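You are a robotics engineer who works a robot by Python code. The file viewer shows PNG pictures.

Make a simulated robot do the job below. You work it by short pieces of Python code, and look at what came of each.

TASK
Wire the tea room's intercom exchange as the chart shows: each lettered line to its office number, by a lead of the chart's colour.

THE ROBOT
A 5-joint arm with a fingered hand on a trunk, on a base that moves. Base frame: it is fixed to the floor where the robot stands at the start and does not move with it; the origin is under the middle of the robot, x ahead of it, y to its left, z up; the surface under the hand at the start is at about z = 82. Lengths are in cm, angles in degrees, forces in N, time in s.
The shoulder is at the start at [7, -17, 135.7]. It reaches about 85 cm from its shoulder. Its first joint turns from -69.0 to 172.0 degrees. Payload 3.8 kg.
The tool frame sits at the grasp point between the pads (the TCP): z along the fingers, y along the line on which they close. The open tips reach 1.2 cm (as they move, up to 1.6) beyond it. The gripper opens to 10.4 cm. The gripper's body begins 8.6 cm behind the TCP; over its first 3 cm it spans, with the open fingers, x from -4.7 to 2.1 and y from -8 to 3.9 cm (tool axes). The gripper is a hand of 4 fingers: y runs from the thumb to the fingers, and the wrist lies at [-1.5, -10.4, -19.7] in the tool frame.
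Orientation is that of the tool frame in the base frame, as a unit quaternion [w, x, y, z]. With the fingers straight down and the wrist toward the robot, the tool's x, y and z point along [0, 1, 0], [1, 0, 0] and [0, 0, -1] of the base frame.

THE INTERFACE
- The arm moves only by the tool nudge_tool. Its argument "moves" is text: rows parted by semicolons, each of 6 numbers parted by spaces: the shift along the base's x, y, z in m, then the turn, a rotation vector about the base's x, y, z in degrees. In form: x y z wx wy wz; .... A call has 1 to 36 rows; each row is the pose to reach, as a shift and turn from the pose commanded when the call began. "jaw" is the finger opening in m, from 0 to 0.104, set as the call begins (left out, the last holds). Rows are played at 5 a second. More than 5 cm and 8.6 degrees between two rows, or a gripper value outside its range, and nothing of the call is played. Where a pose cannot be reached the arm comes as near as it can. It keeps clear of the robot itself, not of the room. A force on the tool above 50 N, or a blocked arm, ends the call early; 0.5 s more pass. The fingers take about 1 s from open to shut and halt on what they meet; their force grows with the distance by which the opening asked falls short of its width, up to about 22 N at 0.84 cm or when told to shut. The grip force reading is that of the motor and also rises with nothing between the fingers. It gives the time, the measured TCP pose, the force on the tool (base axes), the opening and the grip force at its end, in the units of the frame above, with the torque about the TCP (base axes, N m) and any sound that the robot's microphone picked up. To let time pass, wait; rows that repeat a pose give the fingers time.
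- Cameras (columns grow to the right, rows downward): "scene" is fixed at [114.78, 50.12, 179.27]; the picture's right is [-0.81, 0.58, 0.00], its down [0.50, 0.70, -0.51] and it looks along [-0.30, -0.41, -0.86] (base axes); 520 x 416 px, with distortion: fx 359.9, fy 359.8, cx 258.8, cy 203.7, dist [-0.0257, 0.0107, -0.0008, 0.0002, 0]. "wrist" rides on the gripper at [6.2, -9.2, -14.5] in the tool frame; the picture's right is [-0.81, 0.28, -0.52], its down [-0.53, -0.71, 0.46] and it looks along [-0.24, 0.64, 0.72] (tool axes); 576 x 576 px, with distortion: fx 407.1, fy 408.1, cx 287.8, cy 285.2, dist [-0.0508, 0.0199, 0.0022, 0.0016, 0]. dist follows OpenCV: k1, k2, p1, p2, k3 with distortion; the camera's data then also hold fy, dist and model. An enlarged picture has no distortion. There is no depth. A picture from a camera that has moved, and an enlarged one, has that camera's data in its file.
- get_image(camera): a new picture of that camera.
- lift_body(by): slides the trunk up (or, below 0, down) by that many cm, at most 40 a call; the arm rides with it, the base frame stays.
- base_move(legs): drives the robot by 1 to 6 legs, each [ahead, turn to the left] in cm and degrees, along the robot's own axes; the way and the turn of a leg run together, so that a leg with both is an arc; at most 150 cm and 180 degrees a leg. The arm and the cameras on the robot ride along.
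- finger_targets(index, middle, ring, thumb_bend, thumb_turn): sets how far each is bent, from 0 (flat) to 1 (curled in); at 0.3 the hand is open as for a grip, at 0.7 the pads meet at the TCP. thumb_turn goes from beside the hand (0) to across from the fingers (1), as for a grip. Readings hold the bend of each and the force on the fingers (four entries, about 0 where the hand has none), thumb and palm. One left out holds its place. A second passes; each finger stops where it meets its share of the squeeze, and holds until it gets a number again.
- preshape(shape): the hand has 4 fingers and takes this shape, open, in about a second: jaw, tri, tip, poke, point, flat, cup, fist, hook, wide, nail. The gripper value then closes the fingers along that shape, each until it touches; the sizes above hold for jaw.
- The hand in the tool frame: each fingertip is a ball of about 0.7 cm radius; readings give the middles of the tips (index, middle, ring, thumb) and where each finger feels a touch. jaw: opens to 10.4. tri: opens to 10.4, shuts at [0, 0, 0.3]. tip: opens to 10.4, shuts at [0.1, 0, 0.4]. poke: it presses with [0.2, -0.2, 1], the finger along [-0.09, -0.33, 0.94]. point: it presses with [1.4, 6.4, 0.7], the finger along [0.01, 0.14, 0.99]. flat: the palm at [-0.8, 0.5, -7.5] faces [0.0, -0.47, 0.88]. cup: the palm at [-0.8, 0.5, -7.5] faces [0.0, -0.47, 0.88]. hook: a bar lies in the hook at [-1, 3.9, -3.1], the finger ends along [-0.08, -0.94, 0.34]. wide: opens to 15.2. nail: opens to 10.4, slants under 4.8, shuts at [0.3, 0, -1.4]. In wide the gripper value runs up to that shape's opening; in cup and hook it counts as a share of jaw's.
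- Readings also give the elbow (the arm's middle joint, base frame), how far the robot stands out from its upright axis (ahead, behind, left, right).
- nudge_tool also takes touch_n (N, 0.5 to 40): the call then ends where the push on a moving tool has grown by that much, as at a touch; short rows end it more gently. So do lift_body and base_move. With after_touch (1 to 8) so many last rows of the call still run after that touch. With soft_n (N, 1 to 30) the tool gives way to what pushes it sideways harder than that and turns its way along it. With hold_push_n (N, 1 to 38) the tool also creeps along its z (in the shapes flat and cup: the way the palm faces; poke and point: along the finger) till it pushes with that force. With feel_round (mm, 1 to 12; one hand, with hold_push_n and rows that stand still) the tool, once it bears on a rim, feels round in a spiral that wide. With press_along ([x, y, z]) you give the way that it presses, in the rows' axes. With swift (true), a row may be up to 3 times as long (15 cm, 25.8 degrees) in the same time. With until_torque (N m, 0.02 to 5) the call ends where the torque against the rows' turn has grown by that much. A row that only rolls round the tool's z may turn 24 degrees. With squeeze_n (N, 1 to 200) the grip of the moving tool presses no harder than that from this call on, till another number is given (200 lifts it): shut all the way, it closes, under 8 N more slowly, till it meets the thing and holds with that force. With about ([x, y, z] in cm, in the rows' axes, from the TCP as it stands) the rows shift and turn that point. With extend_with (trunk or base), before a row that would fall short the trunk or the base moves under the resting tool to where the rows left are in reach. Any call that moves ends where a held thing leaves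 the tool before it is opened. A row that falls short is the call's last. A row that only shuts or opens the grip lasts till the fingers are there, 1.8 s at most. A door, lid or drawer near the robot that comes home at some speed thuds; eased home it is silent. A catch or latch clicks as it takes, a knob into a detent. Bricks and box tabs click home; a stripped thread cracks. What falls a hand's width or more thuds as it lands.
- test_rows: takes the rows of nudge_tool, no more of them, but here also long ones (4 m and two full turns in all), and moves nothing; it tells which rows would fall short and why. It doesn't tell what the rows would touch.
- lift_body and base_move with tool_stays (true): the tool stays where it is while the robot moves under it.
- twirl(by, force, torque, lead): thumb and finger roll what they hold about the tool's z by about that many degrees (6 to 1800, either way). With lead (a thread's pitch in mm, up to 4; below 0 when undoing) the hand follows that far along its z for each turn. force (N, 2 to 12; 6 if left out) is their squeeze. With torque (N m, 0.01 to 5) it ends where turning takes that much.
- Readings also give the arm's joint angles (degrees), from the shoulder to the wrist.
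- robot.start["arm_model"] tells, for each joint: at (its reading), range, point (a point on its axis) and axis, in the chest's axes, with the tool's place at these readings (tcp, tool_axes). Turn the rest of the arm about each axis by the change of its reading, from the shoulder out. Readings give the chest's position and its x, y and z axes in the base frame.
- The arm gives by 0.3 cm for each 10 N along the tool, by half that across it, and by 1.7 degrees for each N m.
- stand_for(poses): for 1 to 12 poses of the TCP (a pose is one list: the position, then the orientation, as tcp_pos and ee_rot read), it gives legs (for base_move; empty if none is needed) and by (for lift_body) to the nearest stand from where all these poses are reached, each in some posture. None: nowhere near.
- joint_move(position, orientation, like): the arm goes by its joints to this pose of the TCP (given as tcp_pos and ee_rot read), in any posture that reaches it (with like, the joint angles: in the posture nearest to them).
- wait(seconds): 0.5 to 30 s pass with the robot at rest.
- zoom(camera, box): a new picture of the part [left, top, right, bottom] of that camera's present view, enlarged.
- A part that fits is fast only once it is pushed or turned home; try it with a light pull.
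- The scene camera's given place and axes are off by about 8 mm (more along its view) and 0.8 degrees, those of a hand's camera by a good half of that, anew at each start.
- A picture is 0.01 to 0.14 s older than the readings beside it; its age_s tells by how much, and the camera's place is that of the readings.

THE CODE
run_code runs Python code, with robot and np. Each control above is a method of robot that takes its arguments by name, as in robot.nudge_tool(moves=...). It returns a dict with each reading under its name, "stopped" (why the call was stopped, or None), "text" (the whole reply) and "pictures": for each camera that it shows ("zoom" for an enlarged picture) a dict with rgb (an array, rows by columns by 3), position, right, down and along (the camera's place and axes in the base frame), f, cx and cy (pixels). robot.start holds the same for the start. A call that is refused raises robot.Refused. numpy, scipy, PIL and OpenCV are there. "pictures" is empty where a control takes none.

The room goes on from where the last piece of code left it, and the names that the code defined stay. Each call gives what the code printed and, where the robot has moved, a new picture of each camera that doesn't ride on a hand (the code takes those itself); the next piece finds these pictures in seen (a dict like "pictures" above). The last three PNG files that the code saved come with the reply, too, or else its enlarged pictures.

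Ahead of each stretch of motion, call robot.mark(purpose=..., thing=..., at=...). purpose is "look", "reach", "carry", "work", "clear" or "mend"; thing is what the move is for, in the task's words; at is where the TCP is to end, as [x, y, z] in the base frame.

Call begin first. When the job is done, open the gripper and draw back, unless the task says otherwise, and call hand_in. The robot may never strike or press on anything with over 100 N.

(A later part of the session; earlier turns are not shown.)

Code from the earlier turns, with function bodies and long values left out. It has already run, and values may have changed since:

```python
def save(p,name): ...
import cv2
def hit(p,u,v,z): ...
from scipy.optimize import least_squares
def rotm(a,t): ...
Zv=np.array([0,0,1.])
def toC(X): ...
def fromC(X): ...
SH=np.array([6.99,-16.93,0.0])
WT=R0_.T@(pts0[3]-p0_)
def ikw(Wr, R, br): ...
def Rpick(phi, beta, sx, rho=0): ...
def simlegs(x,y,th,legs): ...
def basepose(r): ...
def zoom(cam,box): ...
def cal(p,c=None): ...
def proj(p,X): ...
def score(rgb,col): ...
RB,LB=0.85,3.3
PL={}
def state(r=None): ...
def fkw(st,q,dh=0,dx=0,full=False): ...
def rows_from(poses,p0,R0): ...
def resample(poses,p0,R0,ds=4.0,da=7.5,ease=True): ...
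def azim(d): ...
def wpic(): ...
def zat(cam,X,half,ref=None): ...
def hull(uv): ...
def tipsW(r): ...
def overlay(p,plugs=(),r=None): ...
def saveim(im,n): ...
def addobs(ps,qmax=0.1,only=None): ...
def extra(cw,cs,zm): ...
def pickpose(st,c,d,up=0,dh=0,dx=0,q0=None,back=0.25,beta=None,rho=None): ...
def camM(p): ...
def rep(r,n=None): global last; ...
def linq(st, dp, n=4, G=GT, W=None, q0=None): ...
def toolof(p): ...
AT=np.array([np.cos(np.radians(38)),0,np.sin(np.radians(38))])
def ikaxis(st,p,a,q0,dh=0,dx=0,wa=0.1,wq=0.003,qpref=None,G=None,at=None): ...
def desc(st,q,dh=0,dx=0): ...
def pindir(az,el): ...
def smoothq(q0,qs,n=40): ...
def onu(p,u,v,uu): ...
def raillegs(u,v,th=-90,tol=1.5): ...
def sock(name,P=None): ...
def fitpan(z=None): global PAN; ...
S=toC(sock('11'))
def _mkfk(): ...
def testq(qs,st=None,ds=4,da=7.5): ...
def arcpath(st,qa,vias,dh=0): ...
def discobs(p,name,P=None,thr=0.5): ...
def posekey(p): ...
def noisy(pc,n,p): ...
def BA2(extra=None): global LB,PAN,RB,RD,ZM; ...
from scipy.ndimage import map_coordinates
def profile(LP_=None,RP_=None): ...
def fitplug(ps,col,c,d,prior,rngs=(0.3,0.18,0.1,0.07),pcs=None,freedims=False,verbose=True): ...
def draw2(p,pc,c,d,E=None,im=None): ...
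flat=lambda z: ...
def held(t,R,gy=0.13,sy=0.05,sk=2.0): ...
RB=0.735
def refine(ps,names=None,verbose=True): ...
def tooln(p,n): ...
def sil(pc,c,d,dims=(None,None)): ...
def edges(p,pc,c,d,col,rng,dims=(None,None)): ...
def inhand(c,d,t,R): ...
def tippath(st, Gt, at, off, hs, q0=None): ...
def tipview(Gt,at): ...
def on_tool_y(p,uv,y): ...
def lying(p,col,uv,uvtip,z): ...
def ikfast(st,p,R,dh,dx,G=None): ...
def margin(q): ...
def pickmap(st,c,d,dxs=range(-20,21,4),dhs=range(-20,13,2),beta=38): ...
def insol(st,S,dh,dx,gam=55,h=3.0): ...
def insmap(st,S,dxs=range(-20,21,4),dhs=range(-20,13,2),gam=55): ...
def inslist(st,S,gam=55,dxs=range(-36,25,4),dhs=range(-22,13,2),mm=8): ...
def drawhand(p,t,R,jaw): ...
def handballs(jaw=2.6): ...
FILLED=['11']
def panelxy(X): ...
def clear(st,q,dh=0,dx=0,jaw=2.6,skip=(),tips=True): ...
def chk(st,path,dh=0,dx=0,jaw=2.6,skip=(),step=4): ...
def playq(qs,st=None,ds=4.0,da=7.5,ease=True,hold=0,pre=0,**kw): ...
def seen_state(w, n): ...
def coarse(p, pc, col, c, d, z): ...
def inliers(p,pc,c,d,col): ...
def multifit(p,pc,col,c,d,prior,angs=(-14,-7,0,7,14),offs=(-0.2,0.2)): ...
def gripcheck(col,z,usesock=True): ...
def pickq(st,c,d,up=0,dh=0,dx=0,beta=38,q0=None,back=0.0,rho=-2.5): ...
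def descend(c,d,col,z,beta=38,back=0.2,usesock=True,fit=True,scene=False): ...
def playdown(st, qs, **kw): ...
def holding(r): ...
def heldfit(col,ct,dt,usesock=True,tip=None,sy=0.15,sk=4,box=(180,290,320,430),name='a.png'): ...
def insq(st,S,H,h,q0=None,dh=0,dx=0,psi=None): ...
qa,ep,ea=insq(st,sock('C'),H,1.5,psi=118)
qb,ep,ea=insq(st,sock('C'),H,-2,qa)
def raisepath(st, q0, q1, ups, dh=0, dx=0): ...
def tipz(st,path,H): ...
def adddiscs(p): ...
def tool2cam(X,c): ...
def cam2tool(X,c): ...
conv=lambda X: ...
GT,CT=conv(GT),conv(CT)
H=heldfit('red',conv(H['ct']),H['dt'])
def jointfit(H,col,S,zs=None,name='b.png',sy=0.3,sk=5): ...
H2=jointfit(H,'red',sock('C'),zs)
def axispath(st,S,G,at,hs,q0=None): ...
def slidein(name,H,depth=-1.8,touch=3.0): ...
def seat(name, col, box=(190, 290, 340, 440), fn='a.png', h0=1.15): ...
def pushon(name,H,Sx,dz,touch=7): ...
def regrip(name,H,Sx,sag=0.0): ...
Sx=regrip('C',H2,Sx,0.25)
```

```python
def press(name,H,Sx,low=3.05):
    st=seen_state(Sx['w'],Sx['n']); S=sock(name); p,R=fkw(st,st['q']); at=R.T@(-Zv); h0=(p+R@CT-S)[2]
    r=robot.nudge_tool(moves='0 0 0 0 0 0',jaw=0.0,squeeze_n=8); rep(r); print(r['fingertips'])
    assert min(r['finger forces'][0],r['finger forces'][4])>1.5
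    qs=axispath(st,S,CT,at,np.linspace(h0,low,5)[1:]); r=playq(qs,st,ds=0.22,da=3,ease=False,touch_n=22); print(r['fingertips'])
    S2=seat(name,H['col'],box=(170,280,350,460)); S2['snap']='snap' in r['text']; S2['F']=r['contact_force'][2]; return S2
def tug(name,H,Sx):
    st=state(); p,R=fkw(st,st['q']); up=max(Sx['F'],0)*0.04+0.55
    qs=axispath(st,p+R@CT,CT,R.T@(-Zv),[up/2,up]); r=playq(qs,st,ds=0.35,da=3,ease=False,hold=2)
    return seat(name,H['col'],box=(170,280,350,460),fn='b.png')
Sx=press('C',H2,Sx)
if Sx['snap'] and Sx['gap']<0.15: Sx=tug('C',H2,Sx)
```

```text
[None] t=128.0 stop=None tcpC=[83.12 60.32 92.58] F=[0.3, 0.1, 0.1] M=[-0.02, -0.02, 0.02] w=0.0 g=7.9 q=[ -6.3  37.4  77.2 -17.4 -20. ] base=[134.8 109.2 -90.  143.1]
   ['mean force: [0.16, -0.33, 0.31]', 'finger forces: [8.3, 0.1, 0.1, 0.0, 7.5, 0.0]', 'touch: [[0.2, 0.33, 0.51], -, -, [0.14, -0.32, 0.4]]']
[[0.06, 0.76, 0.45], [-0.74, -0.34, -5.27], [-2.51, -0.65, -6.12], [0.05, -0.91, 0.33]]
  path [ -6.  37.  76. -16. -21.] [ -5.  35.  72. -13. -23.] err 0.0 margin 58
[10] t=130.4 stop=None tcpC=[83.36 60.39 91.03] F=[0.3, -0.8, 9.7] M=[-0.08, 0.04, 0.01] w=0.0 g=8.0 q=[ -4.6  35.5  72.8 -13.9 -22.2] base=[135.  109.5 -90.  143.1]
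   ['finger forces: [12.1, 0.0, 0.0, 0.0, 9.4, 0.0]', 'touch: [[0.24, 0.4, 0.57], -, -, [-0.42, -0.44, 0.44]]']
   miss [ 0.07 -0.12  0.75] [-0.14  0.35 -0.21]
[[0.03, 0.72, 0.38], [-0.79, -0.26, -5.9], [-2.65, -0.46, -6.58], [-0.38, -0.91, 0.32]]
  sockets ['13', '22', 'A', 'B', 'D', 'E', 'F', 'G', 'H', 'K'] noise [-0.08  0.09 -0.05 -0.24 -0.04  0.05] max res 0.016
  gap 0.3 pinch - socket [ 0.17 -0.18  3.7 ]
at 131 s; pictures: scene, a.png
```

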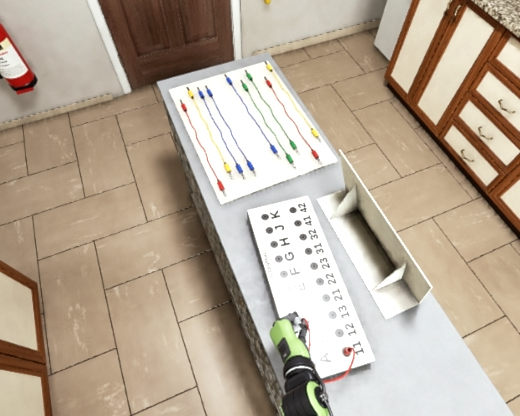

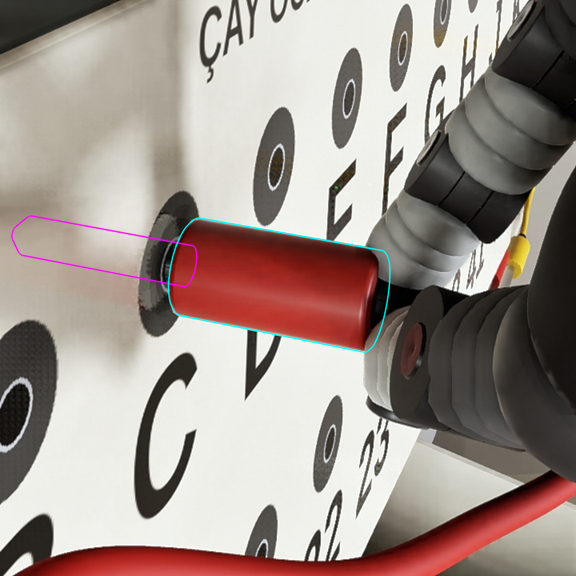

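```python
def pressmore(name,H,dz,touch=9):
    st=state(); p,R=fkw(st,st['q'])
    qs=axispath(st,p+R@CT,CT,R.T@(-Zv),[-dz/2,-dz]); r=playq(qs,st,ds=0.15,da=3,ease=False,touch_n=touch); print(r['fingertips'])
    S2=seat(name,H['col'],box=(170,280,350,460)); S2['snap']='snap' in r['text']; S2['F']=r['contact_force'][2]; return S2
Sx=pressmore('C',H2,0.75)
```

```text
path [ -4.  35.  72. -13. -23.] [ -4.  35.  71. -12. -23.] err 0.0 margin 58
[5] t=131.9 stop=None tcpC=[83.44 60.26 90.64] F=[0.8, 1.9, 17.4] M=[-0.09, 0.06, -0.01] w=0.0 g=7.6 q=[ -4.1  34.9  71.4 -12.6 -23. ] base=[135.  109.5 -90.  143.2]
   ['finger forces: [15.3, 0.0, 0.0, 0.0, 11.3, 0.0]', 'touch: [[0.15, 0.39, 0.55], -, -, [-0.39, -0.47, 0.34]]', 'heard: snap']
   miss [ 0.14 -0.08  0.34] [-0.25  0.1   0.2 ]
[[0.03, 0.72, 0.38], [-0.79, -0.26, -5.9], [-2.65, -0.46, -6.58], [-0.49, -0.93, 0.31]]
  sockets ['13', '22', 'A', 'B', 'D', 'E', 'F', 'G', 'H'] noise [ 0.01  0.06  0.06 -0.18  0.01  0.15] max res 0.012
  gap -0.1 pinch - socket [ 0.23 -0.19  3.35]
at 132 s; pictures: scene, a.png
```

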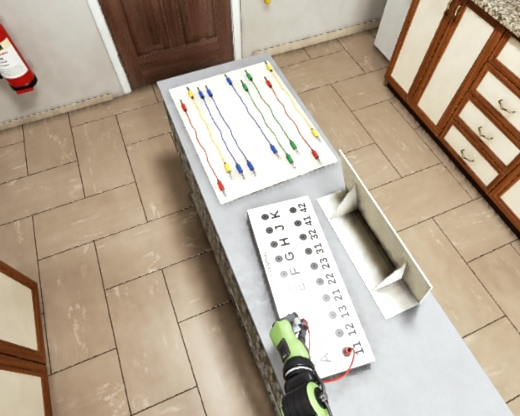

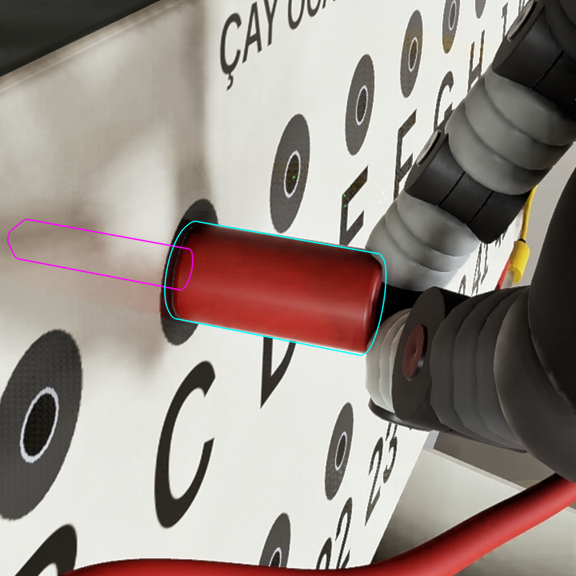

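```python
def tug(name,H,Sx,comp=0.06):
    st=state(); p,R=fkw(st,st['q']); up=max(Sx['F'],0)*comp+0.6
    qs=axispath(st,p+R@CT,CT,R.T@(-Zv),[up/2,up]); r=playq(qs,st,ds=0.45,da=3,ease=False,hold=2)
    return seat(name,H['col'],box=(170,280,350,460),fn='b.png')
Sx=tug('C',H2,Sx); FILLED.append('C')
def standstate(u,v,h,th=-90):
    a=np.radians(th); f=fromC([np.cos(a),np.sin(a),0]); return dict(c=fromC([u,v,h]),Rc=np.stack([f,np.cross(Zv,f),Zv],1))
def planpick(c,d,u=135,beta=38,vs=None,hs=np.arange(108,147,1.0),top=6):
    out=[]; Rp=Rpick(azim(d),beta,1); Rp=rotm(np.cross(Rp[:,1],Zv),np.radians(-2.5))@Rp; cv=toC(c)[1]
    for v in (np.arange(cv+10,cv+66,2.0) if vs is None else vs):
        best=None
        for h in hs:
            s=standstate(u,v,h); q,res,ok=ikfast(s,c,Rp,0,0)[0]
            if ok and abs(res)<3:
                e=toC(fkw(s,q,full=True)[2][2])
                if best is None or abs(res)<abs(best[2]): best=(v,h,float(res),margin(q),q,e)
        if best: out.append(best)
    for b in out: print(f'   v {b[0]:.0f} h {b[1]:.0f} err {b[2]:.1f} margin {b[3]:.0f} q {b[4].round()} elbow {b[5].round()}')
    return out
print('L9'); o=planpick(*PL[9,'f']); print('L1'); o=planpick(*PL[1,'f'])
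```

```text
path [ -5.  36.  74. -14. -22.] [ -6.  37.  76. -16. -21.] err 0.0 margin 59
[6] t=133.6 stop=None tcpC=[83.3  60.43 91.3 ] F=[1.6, 0.5, 0.3] M=[-0.02, -0.06, 0.03] w=0.0 g=3.8 q=[ -5.5  36.1  74.6 -15.3 -21.4] base=[134.8 109.2 -90.  143.2]
   ['mean force: [1.16, -0.91, -0.1]', 'finger forces: [4.2, 0.1, 0.0, 0.0, 3.6, 0.0]', 'touch: [[0.0, 0.33, 0.62], -, -, [0.08, -0.42, 0.59]]']
   miss [-0.09  0.12 -0.97] [ 0.7  -0.45 -0.08]
  sockets ['13', 'A', 'B', 'D', 'E', 'F', 'G', 'H', 'J', 'K'] noise [ 0.    0.11  0.   -0.08 -0.01  0.1 ] max res 0.025
  gap -0.14 pinch - socket [ 0.11 -0.04  4.  ]
L9
   v 12 h 122 err 0.0 margin 1 q [-47.  81. 123. -67. 171.] elbow [ 84.   7. 116.]
   v 14 h 124 err -0.2 margin 25 q [-32.  63. 117. -67. 147.] elbow [ 88.  13. 109.]
   v 16 h 125 err -0.4 margin 31 q [-25.  55. 113. -66. 138.] elbow [ 90.  14. 106.]
   v 18 h 125 err 0.1 margin 33 q [-20.  52. 111. -67. 132.] elbow [ 91.  15. 104.]
   v 20 h 125 err 0.1 margin 36 q [-14.  48. 108. -67. 127.] elbow [ 93.  16. 102.]
   v 22 h 125 err -0.2 margin 39 q [-10.  45. 105. -68. 122.] elbow [ 94.  16. 101.]
   v 24 h 124 err 0.3 margin 41 q [ -5.  43. 103. -69. 119.] elbow [95. 16. 99.]
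   v 26 h 123 err 0.5 margin 43 q [ -0.  42. 101. -70. 115.] elbow [96. 16. 98.]
   v 28 h 122 err 0.3 margin 44 q [  4.  40.  98. -71. 111.] elbow [96. 16. 96.]
   v 30 h 121 err -0.2 margin 43 q [  9.  38.  96. -72. 108.] elbow [97. 16. 95.]
   v 32 h 119 err -0.2 margin 41 q [ 14.  37.  94. -74. 105.] elbow [98. 16. 93.]
   v 34 h 116 err 0.1 margin 37 q [ 19.  36.  92. -78. 101.] elbow [98. 15. 91.]
   v 36 h 112 err 0.2 margin 33 q [ 26.  35.  91. -82.  98.] elbow [98. 14. 88.]
   v 38 h 108 err -0.7 margin 30 q [ 33.  34.  89. -85.  93.] elbow [99. 13. 86.]
L1
   v -10 h 128 err -2.1 margin 20 q [-37.  65.  28.  24. 152.] elbow [ 87. -10. 115.]
   v -8 h 128 err -0.3 margin 21 q [-35.  65.  29.  22. 151.] elbow [ 87.  -9. 115.]
   v -6 h 127 err -1.0 margin 17 q [-38.  68.  34.  18. 155.] elbow [ 87.  -7. 115.]
   v -4 h 126 err -0.9 margin 14 q [-39.  70.  38.  15. 158.] elbow [ 86.  -6. 115.]
   v -2 h 125 err -0.2 margin 12 q [-40.  72.  41.  12. 160.] elbow [ 86.  -4. 115.]
   v 0 h 124 err 1.2 margin 11 q [-40.  74.  43.  10. 161.] elbow [ 85.  -3. 115.]
   v 2 h 122 err -0.4 margin 4 q [-46.  79.  46.   8. 168.] elbow [ 85.  -2. 115.]
   v 4 h 121 err 2.5 margin 5 q [-43.  80.  47.   7. 167.] elbow [ 85.  -1. 115.]
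at 134 s; pictures: scene, b.png
```

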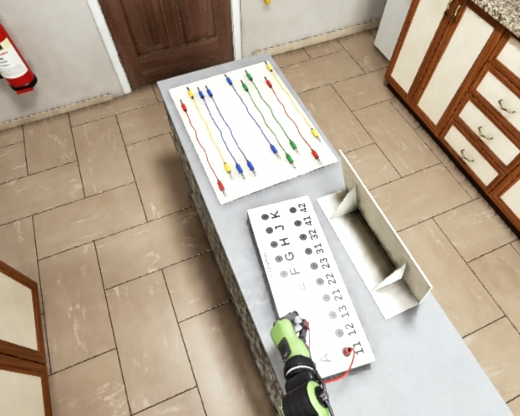

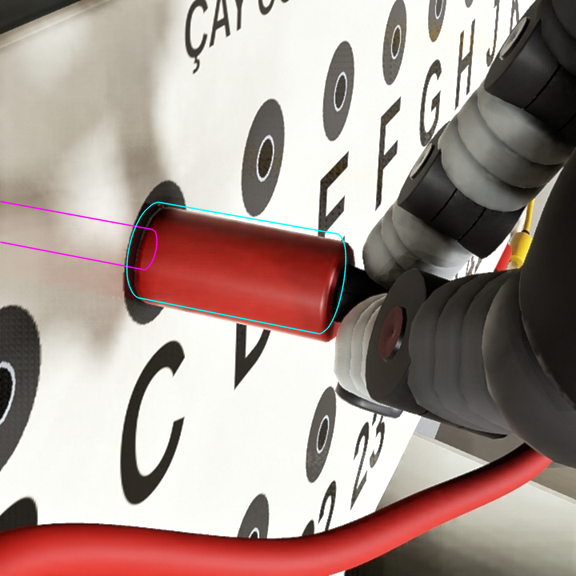

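```python
def retreatpath(st,qend,out=2.5,up=2.5,ups=((0.4,3),),dh=0):
    p,R=fkw(st,st['q']); hd=-R[:,2]*[1,1,0]; hd/=np.linalg.norm(hd)
    q1,ep,ea=ikaxis(st,p+R@CT+hd*out+Zv*up,-Zv,st['q'],wa=0.02,wq=0.01,G=CT,at=R.T@(-Zv))
    qs=[q1]
    for a,u_ in ups:
        qp=q1+(qend-q1)*a; p,R=fkw(st,qp)
        q,ep,ea=ikaxis(st,p+(Zv*u_ if np.isscalar(u_) else fromC(u_)),-Zv,qp,wa=0,wq=np.array([.01,.01,.01,.02,.3]),qpref=qp,G=np.zeros(3)); qs.append(q)
    return smoothq(st['q'],qs+[qend])
def standq(c,d,u,v,h,beta=38):
    s=standstate(u,v,h); s['q']=None; q,ep,er=pickq(s,c,d,0,beta=beta,back=0.2); print('  pick',q.round(),er,clear(s,q,tips=False)); return q
cP,dP=PL[9,'f']; qP=standq(cP,dP,135,19,125)
st=state(); path=retreatpath(st,qP); chk(st,path,jaw=2.2,step=5)
robot.mark(purpose='clear',thing='red lead, plug in line C',at=fkw(st,qP)[0].round(1).tolist())
r=playq(path,pre=1,jaw=0.024,squeeze_n=8)
robot.mark(purpose='reach',thing='second red lead, first plug',at=(cP+Zv*0.8).round(1).tolist())
legs=raillegs(135,19); print(legs); r=robot.base_move(legs=legs); rep(r)
w=wpic(); save(w,'w.png'); zb=zoom('scene',[260,270,420,400]); save(zb,'b.png')
```

```text
pick [-17.  50. 109. -67. 130.] [-0.06 -0.05  0.01] ('table', 0.9, 13)
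    q=[-13.  41.  88. -18. -16.] tcp=[86.  61.5 95.3] pin=[ 0.03 -0.04 -1.  ] ('C', 3.6, 6) m 53
    q=[-16.  45.  94. -24.   2.] tcp=[86.6 62.3 97. ] pin=[ 0.22 -0.08 -0.97] ('C', 5.5, 6) m 50
    q=[-17.  48.  98. -32.  26.] tcp=[86.9 63.3 97.8] pin=[ 0.45 -0.21 -0.87] ('C', 6.5, 0) m 46
    q=[-17.  49. 101. -40.  48.] tcp=[87.7 63.6 98.6] pin=[ 0.57 -0.4  -0.72] ('C', 7.5, 0) m 43
    q=[-17.  49. 104. -47.  68.] tcp=[88.6 63.6 99.6] pin=[ 0.59 -0.6  -0.53] ('C', 8.6, 0) m 40
    q=[-17.  50. 106. -53.  88.] tcp=[ 89.   63.7 100.6] pin=[ 0.5  -0.79 -0.34] ('C', 9.5, 0) m 38
    q=[-17.  50. 108. -60. 109.] tcp=[ 88.6  64.  101.6] pin=[ 0.3  -0.94 -0.16] ('C', 10.1, 0) m 36
    q=[-17.  50. 109. -67. 130.] tcp=[ 87.3  64.7 102.3] pin=[ 0.01 -1.   -0.  ] ('C', 10.5, 0) m 35
[23] t=139.4 stop=None tcpC=[ 87.16  64.8  102.28] F=[-0.5, 0.3, 0.2] M=[-0.01, -0.01, -0.01] w=2.4 g=0.0 q=[-17.6  50.4 109.4 -66.7 129.9] base=[134.8 109.3 -90.  143.2]
   ['finger forces: [0.0, 0.1, 0.1, 0.0, 0.0, 0.1]']
   miss [-0.19  0.12  0.02] [-0.08  0.17  0.32]
[[90.3, 0]]
[None] t=143.9 stop=None tcpC=[ 85.95 -23.8  102.12] F=[0.0, 0.6, -0.1] M=[0.04, 0.0, -0.01] w=2.4 g=0.2 q=[-17.6  50.3 109.4 -66.7 129.9] base=[134.   19.9 -90.9 143.1]
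   ['finger forces: [0.0, 0.0, 0.0, 0.0, 0.0, 0.0]']
at 144 s; pictures: scene, w.png, b.png
```

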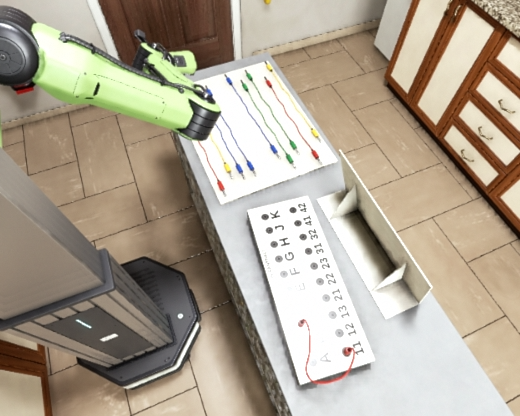

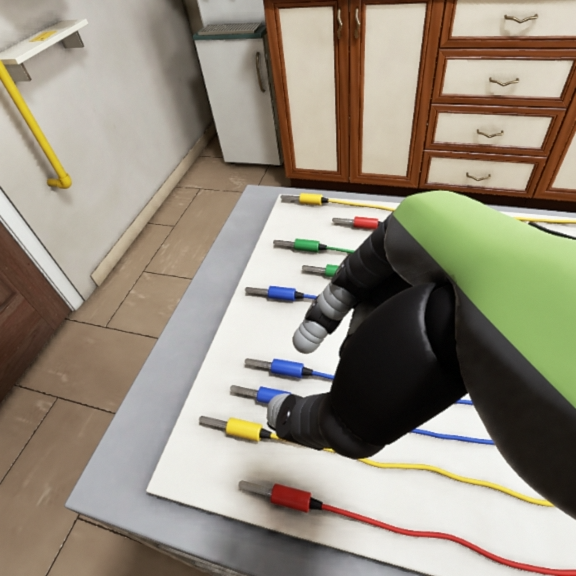

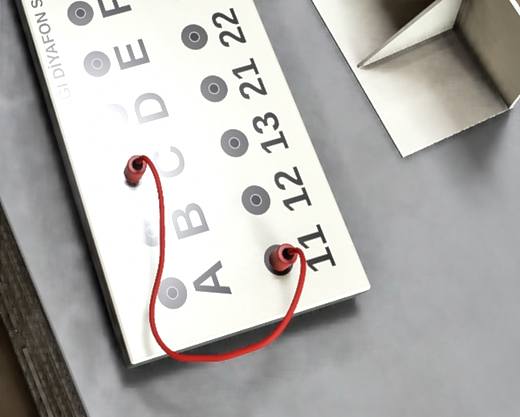

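```python
def descend(c,d,col,z,beta=38,back=0.2,usesock=True,fit=True):
    w=wpic(); n=refine([w]) if usesock else np.zeros(6)
    if fit:
        zw=zat('wrist',c+d*1.2,80,w); pw=noisy(cal(zw),n,zw)
        c3,d3,E=multifit(zw,pw,col,c,d,flat(z),angs=(-8,0,8),offs=(-0.3,0,0.3)); print('  plug moved by',toC(c3-c),round(azim(d3)-azim(d),1),'now',toC(c3),round(azim(toC(d3)),1))
        saveim(draw2(zw,pw,c3,d3,E[0]),'a.png'); cnt=np.bincount([E[0][1][i] for i,_,_,_ in E[0][0]],minlength=4)
        assert np.linalg.norm(c3-c)<1.2 and cnt[0]>=18; c,d=c3,d3
    st=seen_state(w,n); p,R=fkw(st,st['q']); g=p+R@GT; h=g[2]-c[2]; qs=[]
    lat=abs((g-c)@np.cross(d,Zv))
    for up in ((min(h,1.7) if lat>0.4 else h*0.5),0.2,-0.55):
        q,ep,er=pickq(st,c,d,up,q0=st['q'],beta=beta,back=back); qs.append(q)
    print('  from',round(h,2),'side',round(lat,2),desc(st,q)[:60],er,clear(st,q,tips=False),'margin',round(margin(q)))
    assert np.abs(er).max()<5 and np.abs(ep).max()<0.1
    return st,qs,c,d
def grab(st,qs,col,z,usesock,jaw=None):
    kw={} if jaw is None else dict(jaw=jaw)
    r=playdown(st,qs,**kw); print(r['fingertips']); assert r['stopped'] and 'force' in r['stopped']
    s=state(); hh=(s['p']+s['R']@GT)[2]-z; print('  grip point over the axis',round(hh,2)); assert hh<0.25
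    r=robot.nudge_tool(moves='0 0 0 0 0 0',jaw=0.0,squeeze_n=9); rep(r); print(r['fingertips'])
    ct,dt=gripcheck(col,z,usesock); print('  depth',round((ct-GT)@np.array([-dt[2],0,dt[0]]),2)); return ct,dt
r=robot.lift_body(by=-15.3); rep(r)
st,qs,cP,dP=descend(cP,dP,'red',ZM,usesock=False)
ct,dt=grab(st,qs,'red',ZM,False)
```

```text
[None] t=146.1 stop=None tcpC=[ 86.   -23.73  86.98] F=[0.2, -0.4, 0.5] M=[0.03, 0.0, -0.03] w=2.4 g=0.0 q=[-17.5  50.2 109.2 -66.4 129.8] base=[134.2  20.  -90.8 128. ]
   ['finger forces: [0.0, 0.0, 0.0, 0.0, 0.0, 0.1]']
  scores [91, 91, 91, 91, 52, 52, 45, 43, 40]
  fit: edges [array([28, 19, 15,  5])] cost 2.9 dims 
  plug moved by [ 0.01 -0.08  0.  ] 0.7 now [ 87.45 -26.12  83.32] -88.5
  from 2.88 side 1.4 q=[-13.  43. 102. -60. 121.] tcp=[ 87.5 -25.6  83.5] pin=[ 0 [ 2.02  2.36 -0.45] ('table', 0.3, 13) margin 42
[18] t=149.3 stop=stopped in row 13: the force on the tool changed by as much as was asked; the commanded pose now lies on the row's line, as far along as the tool got tcpC=[ 87.34 -25.48  84.37] F=[0.0, 0.1, 1.0] M=[0.01, 0.02, -0.01] w=2.38 g=0.1 q=[-13.   43.7 103.5 -61.7 121.6] base=[134.2  20.1 -90.8 128. ]
   ['finger forces: [1.4, 0.1, 0.0, 0.0, 0.0, 0.0]', 'touch: [[-0.45, 2.03, 1.12], -, -, -]', "stopped in row 13: the force on the tool changed by as much as was asked; the commanded pose now lies on the row's line, as far along as the tool got"]
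[[-0.04, 1.92, 0.46], [-0.92, -0.44, -4.68], [-2.48, -0.69, -5.59], [0.0, -2.0, 0.34]]
  grip point over the axis 0.28
Traceback (most recent call last):
  File "code81", line 24, in <module>
    ct,dt=grab(st,qs,'red',ZM,False)
          ~~~~^^^^^^^^^^^^^^^^^^^^^^
  File "code81", line 19, in grab
    s=state(); hh=(s['p']+s['R']@GT)[2]-z; print('  grip point over the axis',round(hh,2)); assert hh<0.25
                                                                                                   ^^^^^^^
AssertionError
at 149 s; pictures: scene, a.png
```

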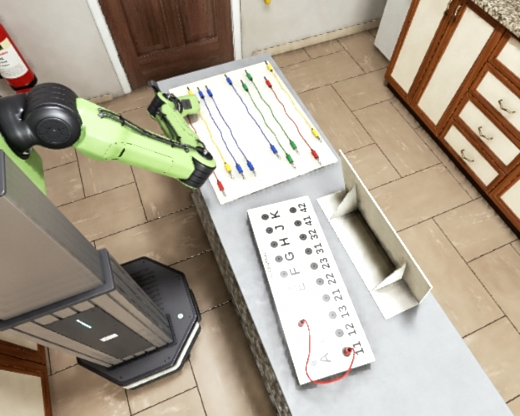

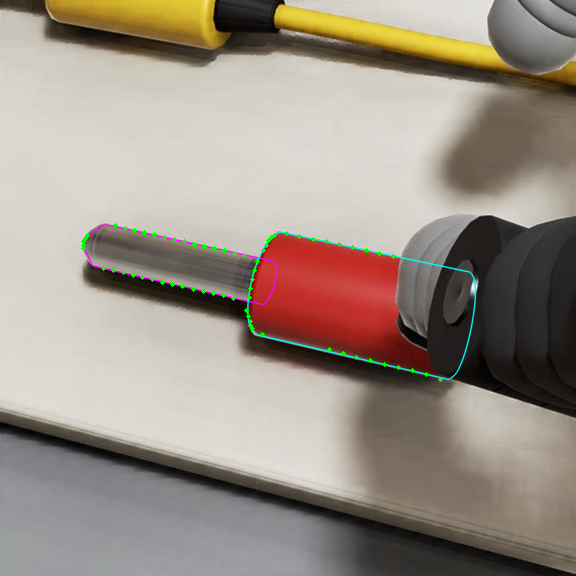

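```python
w=wpic(); zw=zoom('wrist',[195,310,345,460]); pw=cal(zw); t,R=toolof(w)
for rear in (False,True):
    pw['rear']=rear
    c,d,E=multifit(zw,pw,'red',cP,dP,lambda c,d:np.array([(c[2]-ZM)/1.0,d[2]/0.01]),angs=(0,),offs=(-0.15,0,0.15)); ct,dt=R.T@(c-t),R.T@d
    print(toC(c),ct,dt,'depth',(ct-GT)@np.array([-dt[2],0,dt[0]]),'tcp from picture',toC(t))
saveim(draw2(zw,pw,c,d,E[0]),'a.png')
```

```text
scores [97, 96, 96]
  fit: edges [array([28, 21, 15,  5])] cost 2.5 dims 
[ 87.57 -26.    83.42] [-0.1  -0.02  1.04] [0.8  0.03 0.6 ] depth 0.11996144038649942 tcp from picture [ 87.45 -25.45  84.3 ]
  scores [116, 115, 115]
  fit: edges [array([28, 22, 27,  5])] cost 4.6 dims 
[ 87.46 -26.09  83.2 ] [-0.16  0.11  1.26] [0.8  0.02 0.6 ] depth 0.3380843003903464 tcp from picture [ 87.45 -25.45  84.3 ]
at 149 s; pictures: a.png
```

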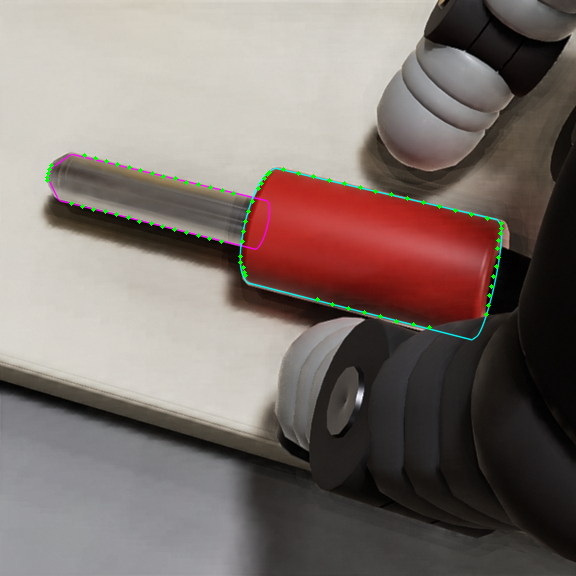

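```python
st=state(); p,R=fkw(st,st['q']); g=p+R@GT; cc=np.r_[c[:2],g[2]]
q,ep,er=pickq(st,cc,dP,-0.3,q0=st['q'],back=0.2,rho=1.0); print(q,ep,er)
r=playq([q],st,ds=0.1,da=0.8,ease=False,touch_n=4); print(r['fingertips'])
r=robot.nudge_tool(moves='0 0 0 0 0 0',jaw=0.0,squeeze_n=9); rep(r); print(r['fingertips'])
ct,dt=gripcheck('red',ZM+0.15,False); print('  depth',round((ct-GT)@np.array([-dt[2],0,dt[0]]),2))
```

```text
[-13.8   44.07 103.11 -59.29 119.54] [-0.  0.  0.] [ 4.13  4.72 -0.97]
[4] t=151.0 stop=stopped in row 4: the force on the tool changed by as much as was asked; the commanded pose now lies on the row's line, as far along as the tool got tcpC=[ 87.45 -25.53  84.23] F=[0.5, -0.6, 1.3] M=[-0.01, 0.01, -0.01] w=2.61 g=0.1 q=[-13.8  44.3 103.4 -59.8 119.8] base=[134.2  20.1 -90.8 128. ]
   ['finger forces: [1.1, 0.0, 0.0, 0.1, 0.0, 0.0]', 'touch: [[-0.55, 2.04, 1.12], -, -, -]', "stopped in row 4: the force on the tool changed by as much as was asked; the commanded pose now lies on the row's line, as far along as the tool got"]
   miss [-0.03  0.05  0.23] [-0.06  0.09 -0.26]
[[-0.03, 2.0, 0.44], [-0.92, -0.44, -4.68], [-2.48, -0.69, -5.59], [0.0, -2.0, 0.34]]
[None] t=152.1 stop=None tcpC=[ 87.46 -25.53  84.04] F=[-0.6, -0.2, 0.8] M=[-0.02, 0.02, -0.03] w=0.84 g=4.1 q=[-13.8  44.2 103.4 -59.9 120.4] base=[134.2  20.1 -90.8 128. ]
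   ['mean force: [0.03, 0.29, 2.11]', 'finger forces: [6.9, 0.1, 0.0, 0.1, 5.9, 0.0]', 'touch: [[0.02, 0.65, 0.57], -, -, [-0.14, -0.99, 0.34]]']
[[0.12, 0.95, 0.37], [-0.77, -0.41, -4.96], [-2.48, -0.68, -5.8], [-0.04, -1.39, 0.27]]
  scores [85, 85, 85, 85, 43, 38, 29, 27, 25, 22]
  fit: edges [array([28, 15, 15,  5])] cost 2.1 dims 
  in hand [ 0.02 -0.19  0.86] [0.8  0.04 0.6 ] angle 37.0 height -0.03 0.004
  depth -0.1
at 152 s; pictures: scene, b.png
```

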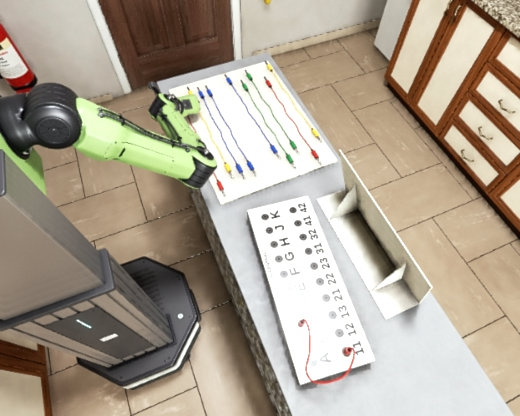

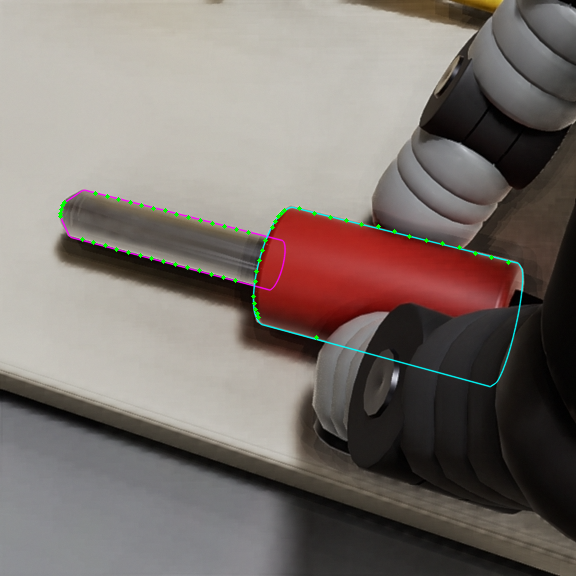

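```python
def liftpath(st,u1,ztop=128.5,dv=0.0):
    p,R=fkw(st,st['q']); u0,v0,z0=toC(p+R@GT); q=st['q']; qs=[]; az=azim(toC(R@AT))
    for a,z,el in [(0,z0+3,0),(0,max(z0+10,103),8),(0.1,116,18),(0.4,ztop-4.5,25),(1,ztop,30)]:
        if z<=z0+1: continue
        q,ep,ea=ikaxis(st,fromC([u0+a*(u1-u0),v0+dv*(z-z0)/(ztop-z0),z]),pindir(az,el),q,wa=0.03,wq=0.03); qs.append(q); print('   ',desc(st,q)[:75],ep.round(1),round(ea))
    return smoothq(st['q'],qs)
def insopts(name,vs,hs,u=135,gam=56,lo=-25,hi=60):
    S=sock(name); print('insert',name,': lean/margin; rows trunk, columns base v'); print('    '+''.join(f'{v:9.0f}' for v in vs))
    for h in hs:
        s=''
        for v in vs:
            ss=standstate(u,v,h); o=[[x for x in insol(ss,S,0,0,gam,z) if lo<=x[0]<=hi] for z in (3.0,6.0)]
            s+=(f"{o[0][0][0]:5.0f}/{min(margin(o[0][0][1]),margin(o[1][0][1])):<3.0f}" if o[0] and o[1] else '        .')
        print(f'{h:4.0f}',s)
insopts('12',np.arange(68,89,3),np.arange(132,146,2))
robot.mark(purpose='carry',thing='second red lead, first plug to office 12',at=(sock('12')+Zv*5).round(1).tolist())
r=robot.lift_body(by=12); rep(r); print(r['fingertips']); assert holding(r)
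st=state(); path=liftpath(st,77.5)
```

```text
insert 12 : lean/margin; rows trunk, columns base v
           68       71       74       77       80       83       86
 132         .        .        .        .        .        .        .
 134         .        .        .        .   26/6          .        .
 136         .        .   28/4     22/13    10/7          .        .
 138    24/2     22/9     20/16    12/11    -4/5          .        .
 140    18/11    16/18    10/14     2/10         .        .        .
 142    12/18     8/18     2/14   -10/10         .        .        .
 144     6/22     2/18    -8/14         .        .        .        .
[None] t=154.0 stop=None tcpC=[ 87.36 -25.45  96.16] F=[0.0, 0.2, -0.2] M=[-0.01, 0.03, 0.0] w=1.1 g=4.0 q=[-13.6  44.  103.1 -59.8 120.2] base=[134.1  20.2 -90.8 140.1]
   ['finger forces: [3.6, 0.1, 0.0, 0.1, 3.5, 0.0]', 'touch: [[0.1, 0.56, 0.38], -, -, [-0.05, -0.91, 0.37]]']
[[0.18, 1.17, 0.43], [-0.79, -0.27, -5.42], [-2.55, -0.6, -6.2], [0.07, -1.47, 0.23]]
    q=[-15.  48. 108. -63. 121.] tcp=[ 87.4 -25.4  99.1] pin=[ 0.12 -0.99 -0.01 [-0. -0. -0.] 2
    q=[-17.  57. 118. -72. 127.] tcp=[ 87.5 -25.4 106.1] pin=[ 0.12 -0.99  0.01 [-0. -0. -0.] 8
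    q=[-14.  68. 129. -89. 133.] tcp=[ 86.6 -25.4 116.7] pin=[ 0.03 -1.    0.08 [-0. -0. -0.] 14
    q=[ -9.  76. 131. -99. 139.] tcp=[ 83.8 -25.3 124.6] pin=[-0.08 -0.98  0.2  [ 0. -0. -0.] 17
    q=[  -7.   82.  124. -100.  144.] tcp=[ 78.  -25.4 129. ] pin=[-0.21 -0.93  [ 0. -0.  0.] 21
at 154 s; pictures: scene
```

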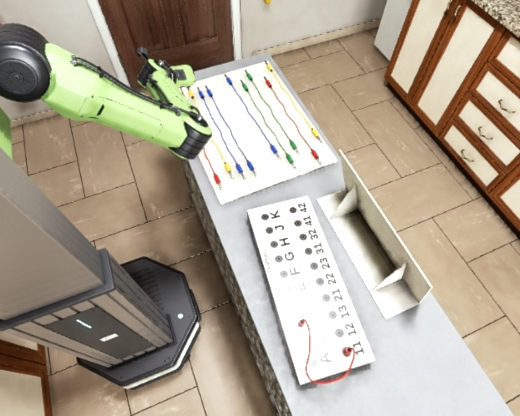

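```python
r=playq(path,ds=3.0); print(r['fingertips']); assert holding(r)
legs=raillegs(135,76.5); print(legs); r=robot.base_move(legs=legs); rep(r); print(r['fingertips']); assert holding(r)
H=heldfit('red',ct,dt,usesock=False)
st=state(); S=sock('12')
qa,ep,ea=insq(st,S,H,1.8,psi=12); print(desc(st,qa),ep,ea)
qb,ep,ea=insq(st,S,H,-1.6,qa); print(desc(st,qb),ep,ea,clear(st,qb,jaw=2.0))
def layarc(st,qa,bulge=((0.25,0.12),(0.6,0.5))):
    p0_=toC(fkw(st,st['q'])[0]); p1_=toC(fkw(st,qa)[0]); vias=[]
    for a,fv,fz in ((0.25,0.22,0.30),(0.6,0.58,0.62)):
        vias.append(((p0_[0]+(p1_[0]-p0_[0])*a,p0_[1]+(p1_[1]-p0_[1])*fv,p0_[2]+(p1_[2]-p0_[2])*fz),a))
    return arcpath(st,qa,vias)
path=layarc(st,qa); chk(st,path,jaw=1.4); print(tipz(st,path,H))
zb=zoom('scene',[200,170,450,400]); save(zb,'b.png')
```

```text
[14] t=156.4 stop=stopped in row 10: the held thing left the tool; the commanded pose is now the measured one tcpC=[ 86.31 -25.47 117.78] F=[-0.1, -0.1, -0.9] M=[0.02, -0.03, -0.02] w=0.01 g=0.6 q=[-12.8  69.2 129.8 -90.8 134.1] base=[134.1  20.2 -90.8 140.1]
   ['finger forces: [0.0, 0.0, 0.0, 0.0, 0.0, 0.0]', 'heard: thud', 'stopped in row 10: the held thing left the tool; the commanded pose is now the measured one']
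   miss [  8.31  -0.11 -11.26] [  7.7  -12.34  15.12]
[[0.19, 0.57, 0.33], [-0.76, -0.47, -4.67], [-2.54, -0.8, -5.6], [-0.05, -0.9, 0.3]]
Traceback (most recent call last):
  File "code85", line 2, in <module>
    r=playq(path,ds=3.0); print(r['fingertips']); assert holding(r)
                                                         ~~~~~~~^^^
AssertionError
at 157 s; pictures: scene
```

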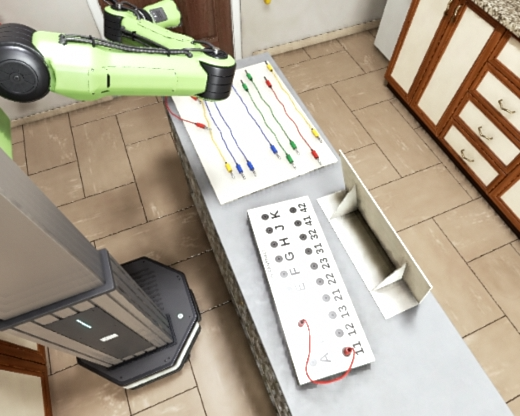

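```python
zb=zoom('scene',[140,70,250,158]); save(zb,'b.png'); w=wpic(); save(w,'w.png')
```

```text
at 157 s; pictures: b.png, w.png
```

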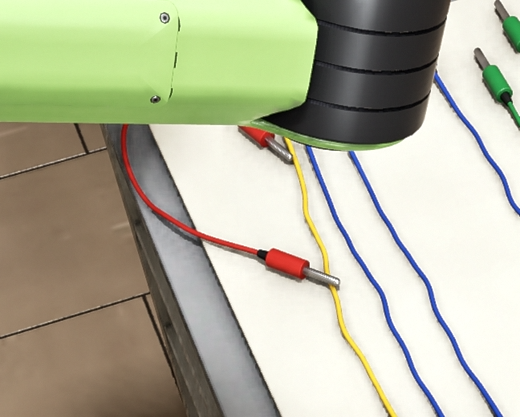

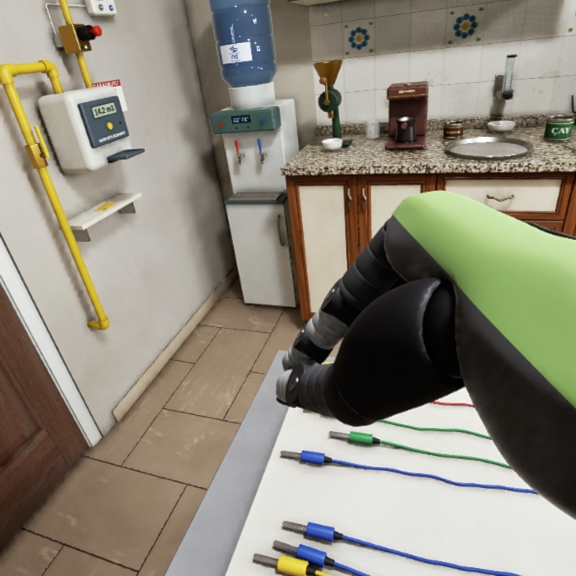

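```python
ZM=83.45
ca,da,E=lying(zb,'red',(287,263),(336,281),ZM)
pc=cal(zb); cb=hit(pc,256,134,ZM); db=hit(pc,289,159,ZM)-cb; db/=np.linalg.norm(db); print(toC(cb),azim(toC(db)))
print('cable',[toC(hit(pc,*k,82.5)).round(1) for k in [(250,252),(200,237),(150,205),(125,160),(125,128)]])
def picksearch(c,d,us,vs,ths,hs=np.arange(112,147,2.0),beta=38,mm=8,sx=1):
    Rp=Rpick(azim(d),beta,sx); Rp=rotm(np.cross(Rp[:,1],Zv),np.radians(-2.0))@Rp; out=[]
    for th in ths:
        for u in us:
            s=standstate(u,0,0,th); Rr=s['Rc'].T@Rp; V,Hh=np.meshgrid(vs,hs,indexing='ij')
            base=fromC(np.stack([np.full_like(V,u,dtype=float),V,Hh],-1)); Wr=(c-Rp@GT-base)@s['Rc']+Rr@WT-SH
            for br in (1,-1):
                q,res,ok=ikw(Wr,Rr,br); m=margin(q); g=ok&(np.abs(res)<1.5)&(m>mm)
                for i,j in zip(*np.nonzero(g)): out.append((th,u,vs[i],hs[j],br,res[i,j],m[i,j],q[i,j]))
    return out
def showsearch(o,k=3):
    for th in sorted({x[0] for x in o}):
        oo=sorted([x for x in o if x[0]==th],key=lambda x:-min(x[6],30)+abs(x[5]))
        print(th,len(oo),'; '.join(f"u{x[1]} v{x[2]:.0f} h{x[3]:.0f} {'^' if x[4]<0 else ''} m{x[6]:.0f} q{x[7].round()}" for x in oo[:k]))
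o=picksearch(ca,da,[135],np.arange(-70,60,2.0),range(-180,-59,15)); showsearch(o)
```

```text
fit: edges [array([22, 28, 22,  5])] cost 7.7 dims 
  lying [ 84.57 -15.08  83.45] 132.5
[ 82.58 -29.14  83.45] 112.91279360330998
cable [array([ 86.6, -18.2,  82.5]), array([ 89.7, -21.1,  82.5]), array([ 92.3, -25.9,  82.5]), array([ 92.8, -31.4,  82.5]), array([ 91.9, -34.9,  82.5])]
-165 3 u135 v-70 h128  m14 q[  1.  48.  76. -93. 158.]; u135 v-66 h126  m13 q[   0.   47.   85. -102.  159.]; u135 v-68 h128  m13 q[  1.  46.  79. -96. 159.]
-120 2 u135 v-24 h146  m12 q[  -3.   25.   61. -103. -158.]; u135 v-22 h146  m11 q[   0.   23.   59. -104. -158.]
-105 2 u135 v-2 h146  m19 q[  25.   21.   23.  -96. -152.]; u135 v0 h144  m12 q[  24.   21.   31. -103. -151.]
at 157 s; pictures: none, as the robot has not moved
```

```python
for beta in (34,38,43):
    print('beta',beta)
    o=picksearch(ca,da,[129,132,135,138],np.arange(-50,30,1.0),range(-125,-84,5),hs=np.arange(130,148.1,1.0),beta=beta,mm=6); showsearch(o,2)
```

```text
beta 34
-125 39 u129 v-28 h148  m12 q[ -10.   21.   69. -101. -160.]; u129 v-29 h148  m12 q[ -11.   22.   70. -101. -160.]
-120 47 u132 v-20 h148  m13 q[  -0.   20.   59. -102. -158.]; u132 v-21 h148  m13 q[  -1.   21.   60. -102. -159.]
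-115 46 u135 v-12 h148  m14 q[  13.   20.   41.  -99. -158.]; u135 v-13 h148  m14 q[  11.   21.   43.  -99. -158.]
-110 57 u132 v-3 h148  m18 q[  23.   16.   29.  -97. -152.]; u135 v-6 h148  m16 q[  22.   20.   27.  -94. -156.]
-105 34 u129 v2 h148  m19 q[  26.   16.   24.  -96. -148.]; u135 v3 h144  m16 q[  32.   21.   18.  -97. -154.]
-100 2 u135 v12 h137  m6 q[  39.   23.   22. -109. -153.]; u135 v15 h134  m6 q[  46.   22.   16. -109. -153.]
beta 38
-125 69 u129 v-34 h148  m15 q[ -16.   24.   69.  -97. -157.]; u129 v-33 h148  m15 q[ -15.   23.   69.  -98. -157.]
-120 53 u132 v-25 h148  m15 q[  -5.   22.   61. -100. -156.]; u132 v-26 h148  m15 q[  -7.   23.   62. -100. -156.]
-115 46 u135 v-17 h148  m16 q[   6.   22.   47.  -99. -155.]; u135 v-18 h148  m16 q[   5.   23.   48.  -99. -156.]
-110 50 u135 v-9 h148  m19 q[  17.   21.   32.  -96. -153.]; u135 v-10 h148  m18 q[  15.   21.   35.  -97. -153.]
-105 44 u135 v-2 h146  m19 q[  25.   21.   23.  -96. -152.]; u135 v-4 h147  m20 q[  22.   22.   25.  -95. -152.]
-100 21 u132 v7 h143  m15 q[  34.   20.   17.  -99. -148.]; u138 v4 h141  m15 q[  33.   27.   18. -100. -154.]
beta 43
-125 88 u129 v-39 h147  m19 q[ -21.   27.   70.  -95. -153.]; u129 v-41 h148  m19 q[ -21.   27.   66.  -91. -153.]
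-120 70 u132 v-32 h148  m19 q[ -12.   25.   61.  -96. -152.]; u132 v-33 h148  m20 q[ -13.   26.   61.  -95. -152.]
-115 59 u135 v-24 h148  m18 q[  -2.   25.   51.  -97. -152.]; u135 v-23 h148  m18 q[  -1.   24.   50.  -97. -152.]
-110 52 u138 v-17 h148  m19 q[  11.   25.   32.  -92. -153.]; u138 v-16 h147  m19 q[  10.   25.   37.  -96. -153.]
-105 50 u135 v-9 h148  m21 q[  16.   22.   27.  -94. -148.]; u138 v-8 h146  m21 q[  21.   25.   23.  -94. -151.]
-100 38 u135 v-1 h145  m18 q[  24.   24.   21.  -97. -148.]; u129 v-1 h148  m17 q[  20.   18.   26.  -98. -142.]
-95 8 u132 v10 h140  m11 q[  35.   23.   16. -104. -144.]; u129 v11 h141  m11 q[  37.   20.   13. -102. -141.]
at 157 s; pictures: none, as the robot has not moved
```

```python
o=picksearch(ca,da,[133.5],np.arange(-40,0,1.0),[-120,-117,-114],hs=np.arange(143,147.1,1.0),beta=41,mm=6); showsearch(o,4)
th,u,v,h,br,res,m,q=max([x for x in o if x[0]==-117],key=lambda x:x[6]-3*abs(x[5]))
s=standstate(u,v,h,th); s['q']=q; q,ep,er=pickq(s,ca,da,0,q0=q,beta=41,back=0.2,rho=-2); print((u,v,h,th),desc(s,q),er,clear(s,q,tips=False))
qh,ep,er=pickq(s,ca,da,5,q0=q,beta=41,back=0.2,rho=-2); print(desc(s,qh),er)
u0,v0,t0,h0=basepose(last)
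x=least_squares(lambda x:(simlegs(u0,v0,t0,[[x[0],x[1]],[0,x[2]]])[-1]-[u,v,th]),[40,0,-25]).x; print(x)
```

```text
-120 12 u133.5 v-28 h147  m15 q[  -8.   25.   61. -100. -155.]; u133.5 v-29 h147  m16 q[  -9.   26.   62.  -99. -155.]; u133.5 v-27 h147  m15 q[  -6.   24.   61. -100. -155.]; u133.5 v-27 h146  m12 q[  -8.   25.   64. -103. -155.]
-117 9 u133.5 v-23 h147  m13 q[  -4.   23.   59. -102. -153.]; u133.5 v-24 h147  m13 q[  -5.   24.   60. -102. -153.]; u133.5 v-22 h147  m13 q[  -2.   23.   58. -102. -153.]; u133.5 v-22 h146  m10 q[  -4.   23.   62. -105. -153.]
-114 9 u133.5 v-18 h147  m12 q[   1.   22.   55. -103. -152.]; u133.5 v-19 h147  m12 q[  -1.   23.   56. -103. -152.]; u133.5 v-17 h147  m12 q[   3.   21.   53. -103. -152.]; u133.5 v-17 h146  m9 q[   1.   22.   57. -106. -152.]
(133.5, np.float64(-23.0), np.float64(147.0), -117) q=[  -4.   23.   59. -102. -153.] tcp=[ 84.9 -15.5  84.2] pin=[-0.67  0.74  0.05] y=[ 0.74  0.67 -0.04] wrist=[ 87. -33.  98.] elbow=[103. -16. 116.] cam=[ 82. -25. 100.] [ 0.02 -0.15 -0.04] ('table', 0.8, 13)
q=[ -11.   26.   77. -113. -155.] tcp=[ 84.9 -15.5  89.2] pin=[-0.72  0.69  0.07] y=[ 0.69  0.73 -0.02] wrist=[ 88. -33. 103.] elbow=[103. -12. 116.] cam=[ 83. -25. 104.] [-0.63  4.1   1.16]
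[ 43.24   0.03 -26.18]
at 157 s; pictures: none, as the robot has not moved
```

```python
u,v,h,th=133.5,-31,148,-120
s=standstate(u,v,h,th); s['q']=q; q,ep,er=pickq(s,ca,da,0,q0=q,beta=42,back=0.2,rho=-2); print(desc(s,q),er,clear(s,q,tips=False))
qh,ep,er=pickq(s,ca,da,4,q0=q,beta=42,back=0.2,rho=-2); print(desc(s,qh),er)
assert margin(qh)>4 and np.abs(er).max()<6
robot.mark(purpose='mend',thing='fallen red lead: grip its nearer plug',at=(ca+Zv*0.8).round(1).tolist())
r=robot.base_move(legs=[[51.9,0],[0,-29.0]]); rep(r)
r=robot.lift_body(by=7.9); rep(r)
st=state(); q,ep,er=pickq(st,ca,da,0,q0=q,beta=42,back=0.2,rho=-2); print(desc(st,q),er,clear(st,q,tips=False))
qh,ep,er=pickq(st,ca,da,4,q0=q,beta=42,back=0.2,rho=-2); print(desc(st,qh),er)
path=raisepath(st,st['q'],qh,[(0.5,0),(0.8,3)]); chk(st,path)
zb=zoom('scene',[150,60,260,148]); save(zb,'b.png')
```

```text
q=[  -9.   25.   59.  -96. -154.] tcp=[ 84.9 -15.5  84.2] pin=[-0.68  0.73  0.07] y=[ 0.73  0.68 -0.03] wrist=[ 87. -33.  98.] elbow=[104. -19. 117.] cam=[ 82. -25.  99.] [-0.1   0.51  0.15] ('table', 0.7, 13)
q=[ -16.   28.   73. -104. -155.] tcp=[ 84.9 -15.6  88.2] pin=[-0.73  0.68  0.09] y=[ 0.68  0.73 -0.02] wrist=[ 89. -33. 102.] elbow=[104. -16. 118.] cam=[ 83. -26. 103.] [-0.79  4.48  1.32]
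[None] t=161.7 stop=None tcpC=[ 69.54 -48.24 117.65] F=[-0.3, 0.1, 0.6] M=[0.02, 0.0, 0.01] w=0.0 g=8.5 q=[-12.8  69.1 129.8 -90.8 134. ] base=[ 133.3  -31.3 -119.5  139.9]
   ['finger forces: [0.0, 0.0, 0.0, 0.0, 0.0, 0.0]']
[None] t=163.3 stop=None tcpC=[ 69.44 -48.35 125.47] F=[0.4, 0.0, -0.2] M=[-0.02, 0.01, -0.03] w=0.0 g=9.4 q=[-12.9  69.3 129.9 -90.8 134.2] base=[ 133.3  -31.3 -119.5  147.8]
   ['finger forces: [0.0, 0.0, 0.0, 0.0, 0.0, 0.0]']
q=[ -11.   26.   60.  -96. -154.] tcp=[ 84.9 -15.6  84.2] pin=[-0.69  0.72  0.08] y=[ 0.72  0.7  -0.03] wrist=[ 88. -33.  98.] elbow=[104. -19. 117.] cam=[ 82. -25.  99.] [-0.29  1.56  0.45] ('table', 0.7, 13)
q=[ -18.   28.   75. -104. -155.] tcp=[ 84.9 -15.6  88.2] pin=[-0.74  0.67  0.1 ] y=[ 0.67  0.74 -0.02] wrist=[ 89. -33. 102.] elbow=[104. -16. 118.] cam=[ 83. -26. 103.] [-0.91  5.56  1.62]
    q=[-13.  65. 123. -92. 105.] tcp=[ 68.  -44.3 119.7] pin=[-0.38 -0.86 -0.34] ('table', 34.9, 6) m 21
    q=[-13.  60. 117. -93.  76.] tcp=[ 67.8 -39.5 114.6] pin=[-0.22 -0.64 -0.73] ('table', 29.8, 6) m 22
    q=[-14.  56. 111. -94.  47.] tcp=[ 68.7 -34.5 110.5] pin=[ 0.01 -0.27 -0.96] ('table', 26.4, 6) m 21
    q=[-15.  52. 106. -96.  18.] tcp=[ 70.1 -29.9 107.6] pin=[ 0.24  0.16 -0.96] ('table', 23.2, 0) m 19
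    q=[-15.  49. 102. -97. -11.] tcp=[ 71.6 -26.2 105.6] pin=[ 0.39  0.57 -0.72] ('table', 20.3, 3) m 18
    q=[ -17.   45.   99. -100.  -41.] tcp=[ 73.3 -22.9 104.1] pin=[ 0.38  0.86 -0.33] ('table', 17.3, 3) m 15
    q=[ -19.   42.   97. -103.  -70.] tcp=[ 75.2 -20.1 102.4] pin=[0.18 0.98 0.08] ('table', 15.5, 3) m 12
    q=[ -21.   39.   93. -105.  -99.] tcp=[ 77.  -18.6  99.4] pin=[-0.16  0.93  0.32] ('table', 13.0, 13) m 10
    q=[ -20.   34.   86. -105. -127.] tcp=[ 79.8 -17.2  94.3] pin=[-0.5   0.8   0.33] ('table', 8.8, 13) m 10
    q=[ -18.   28.   75. -104. -155.] tcp=[ 84.9 -15.6  88.2] pin=[-0.74  0.67  0.1 ] ('table', 4.2, 0) m 11
at 164 s; pictures: scene, b.png
```

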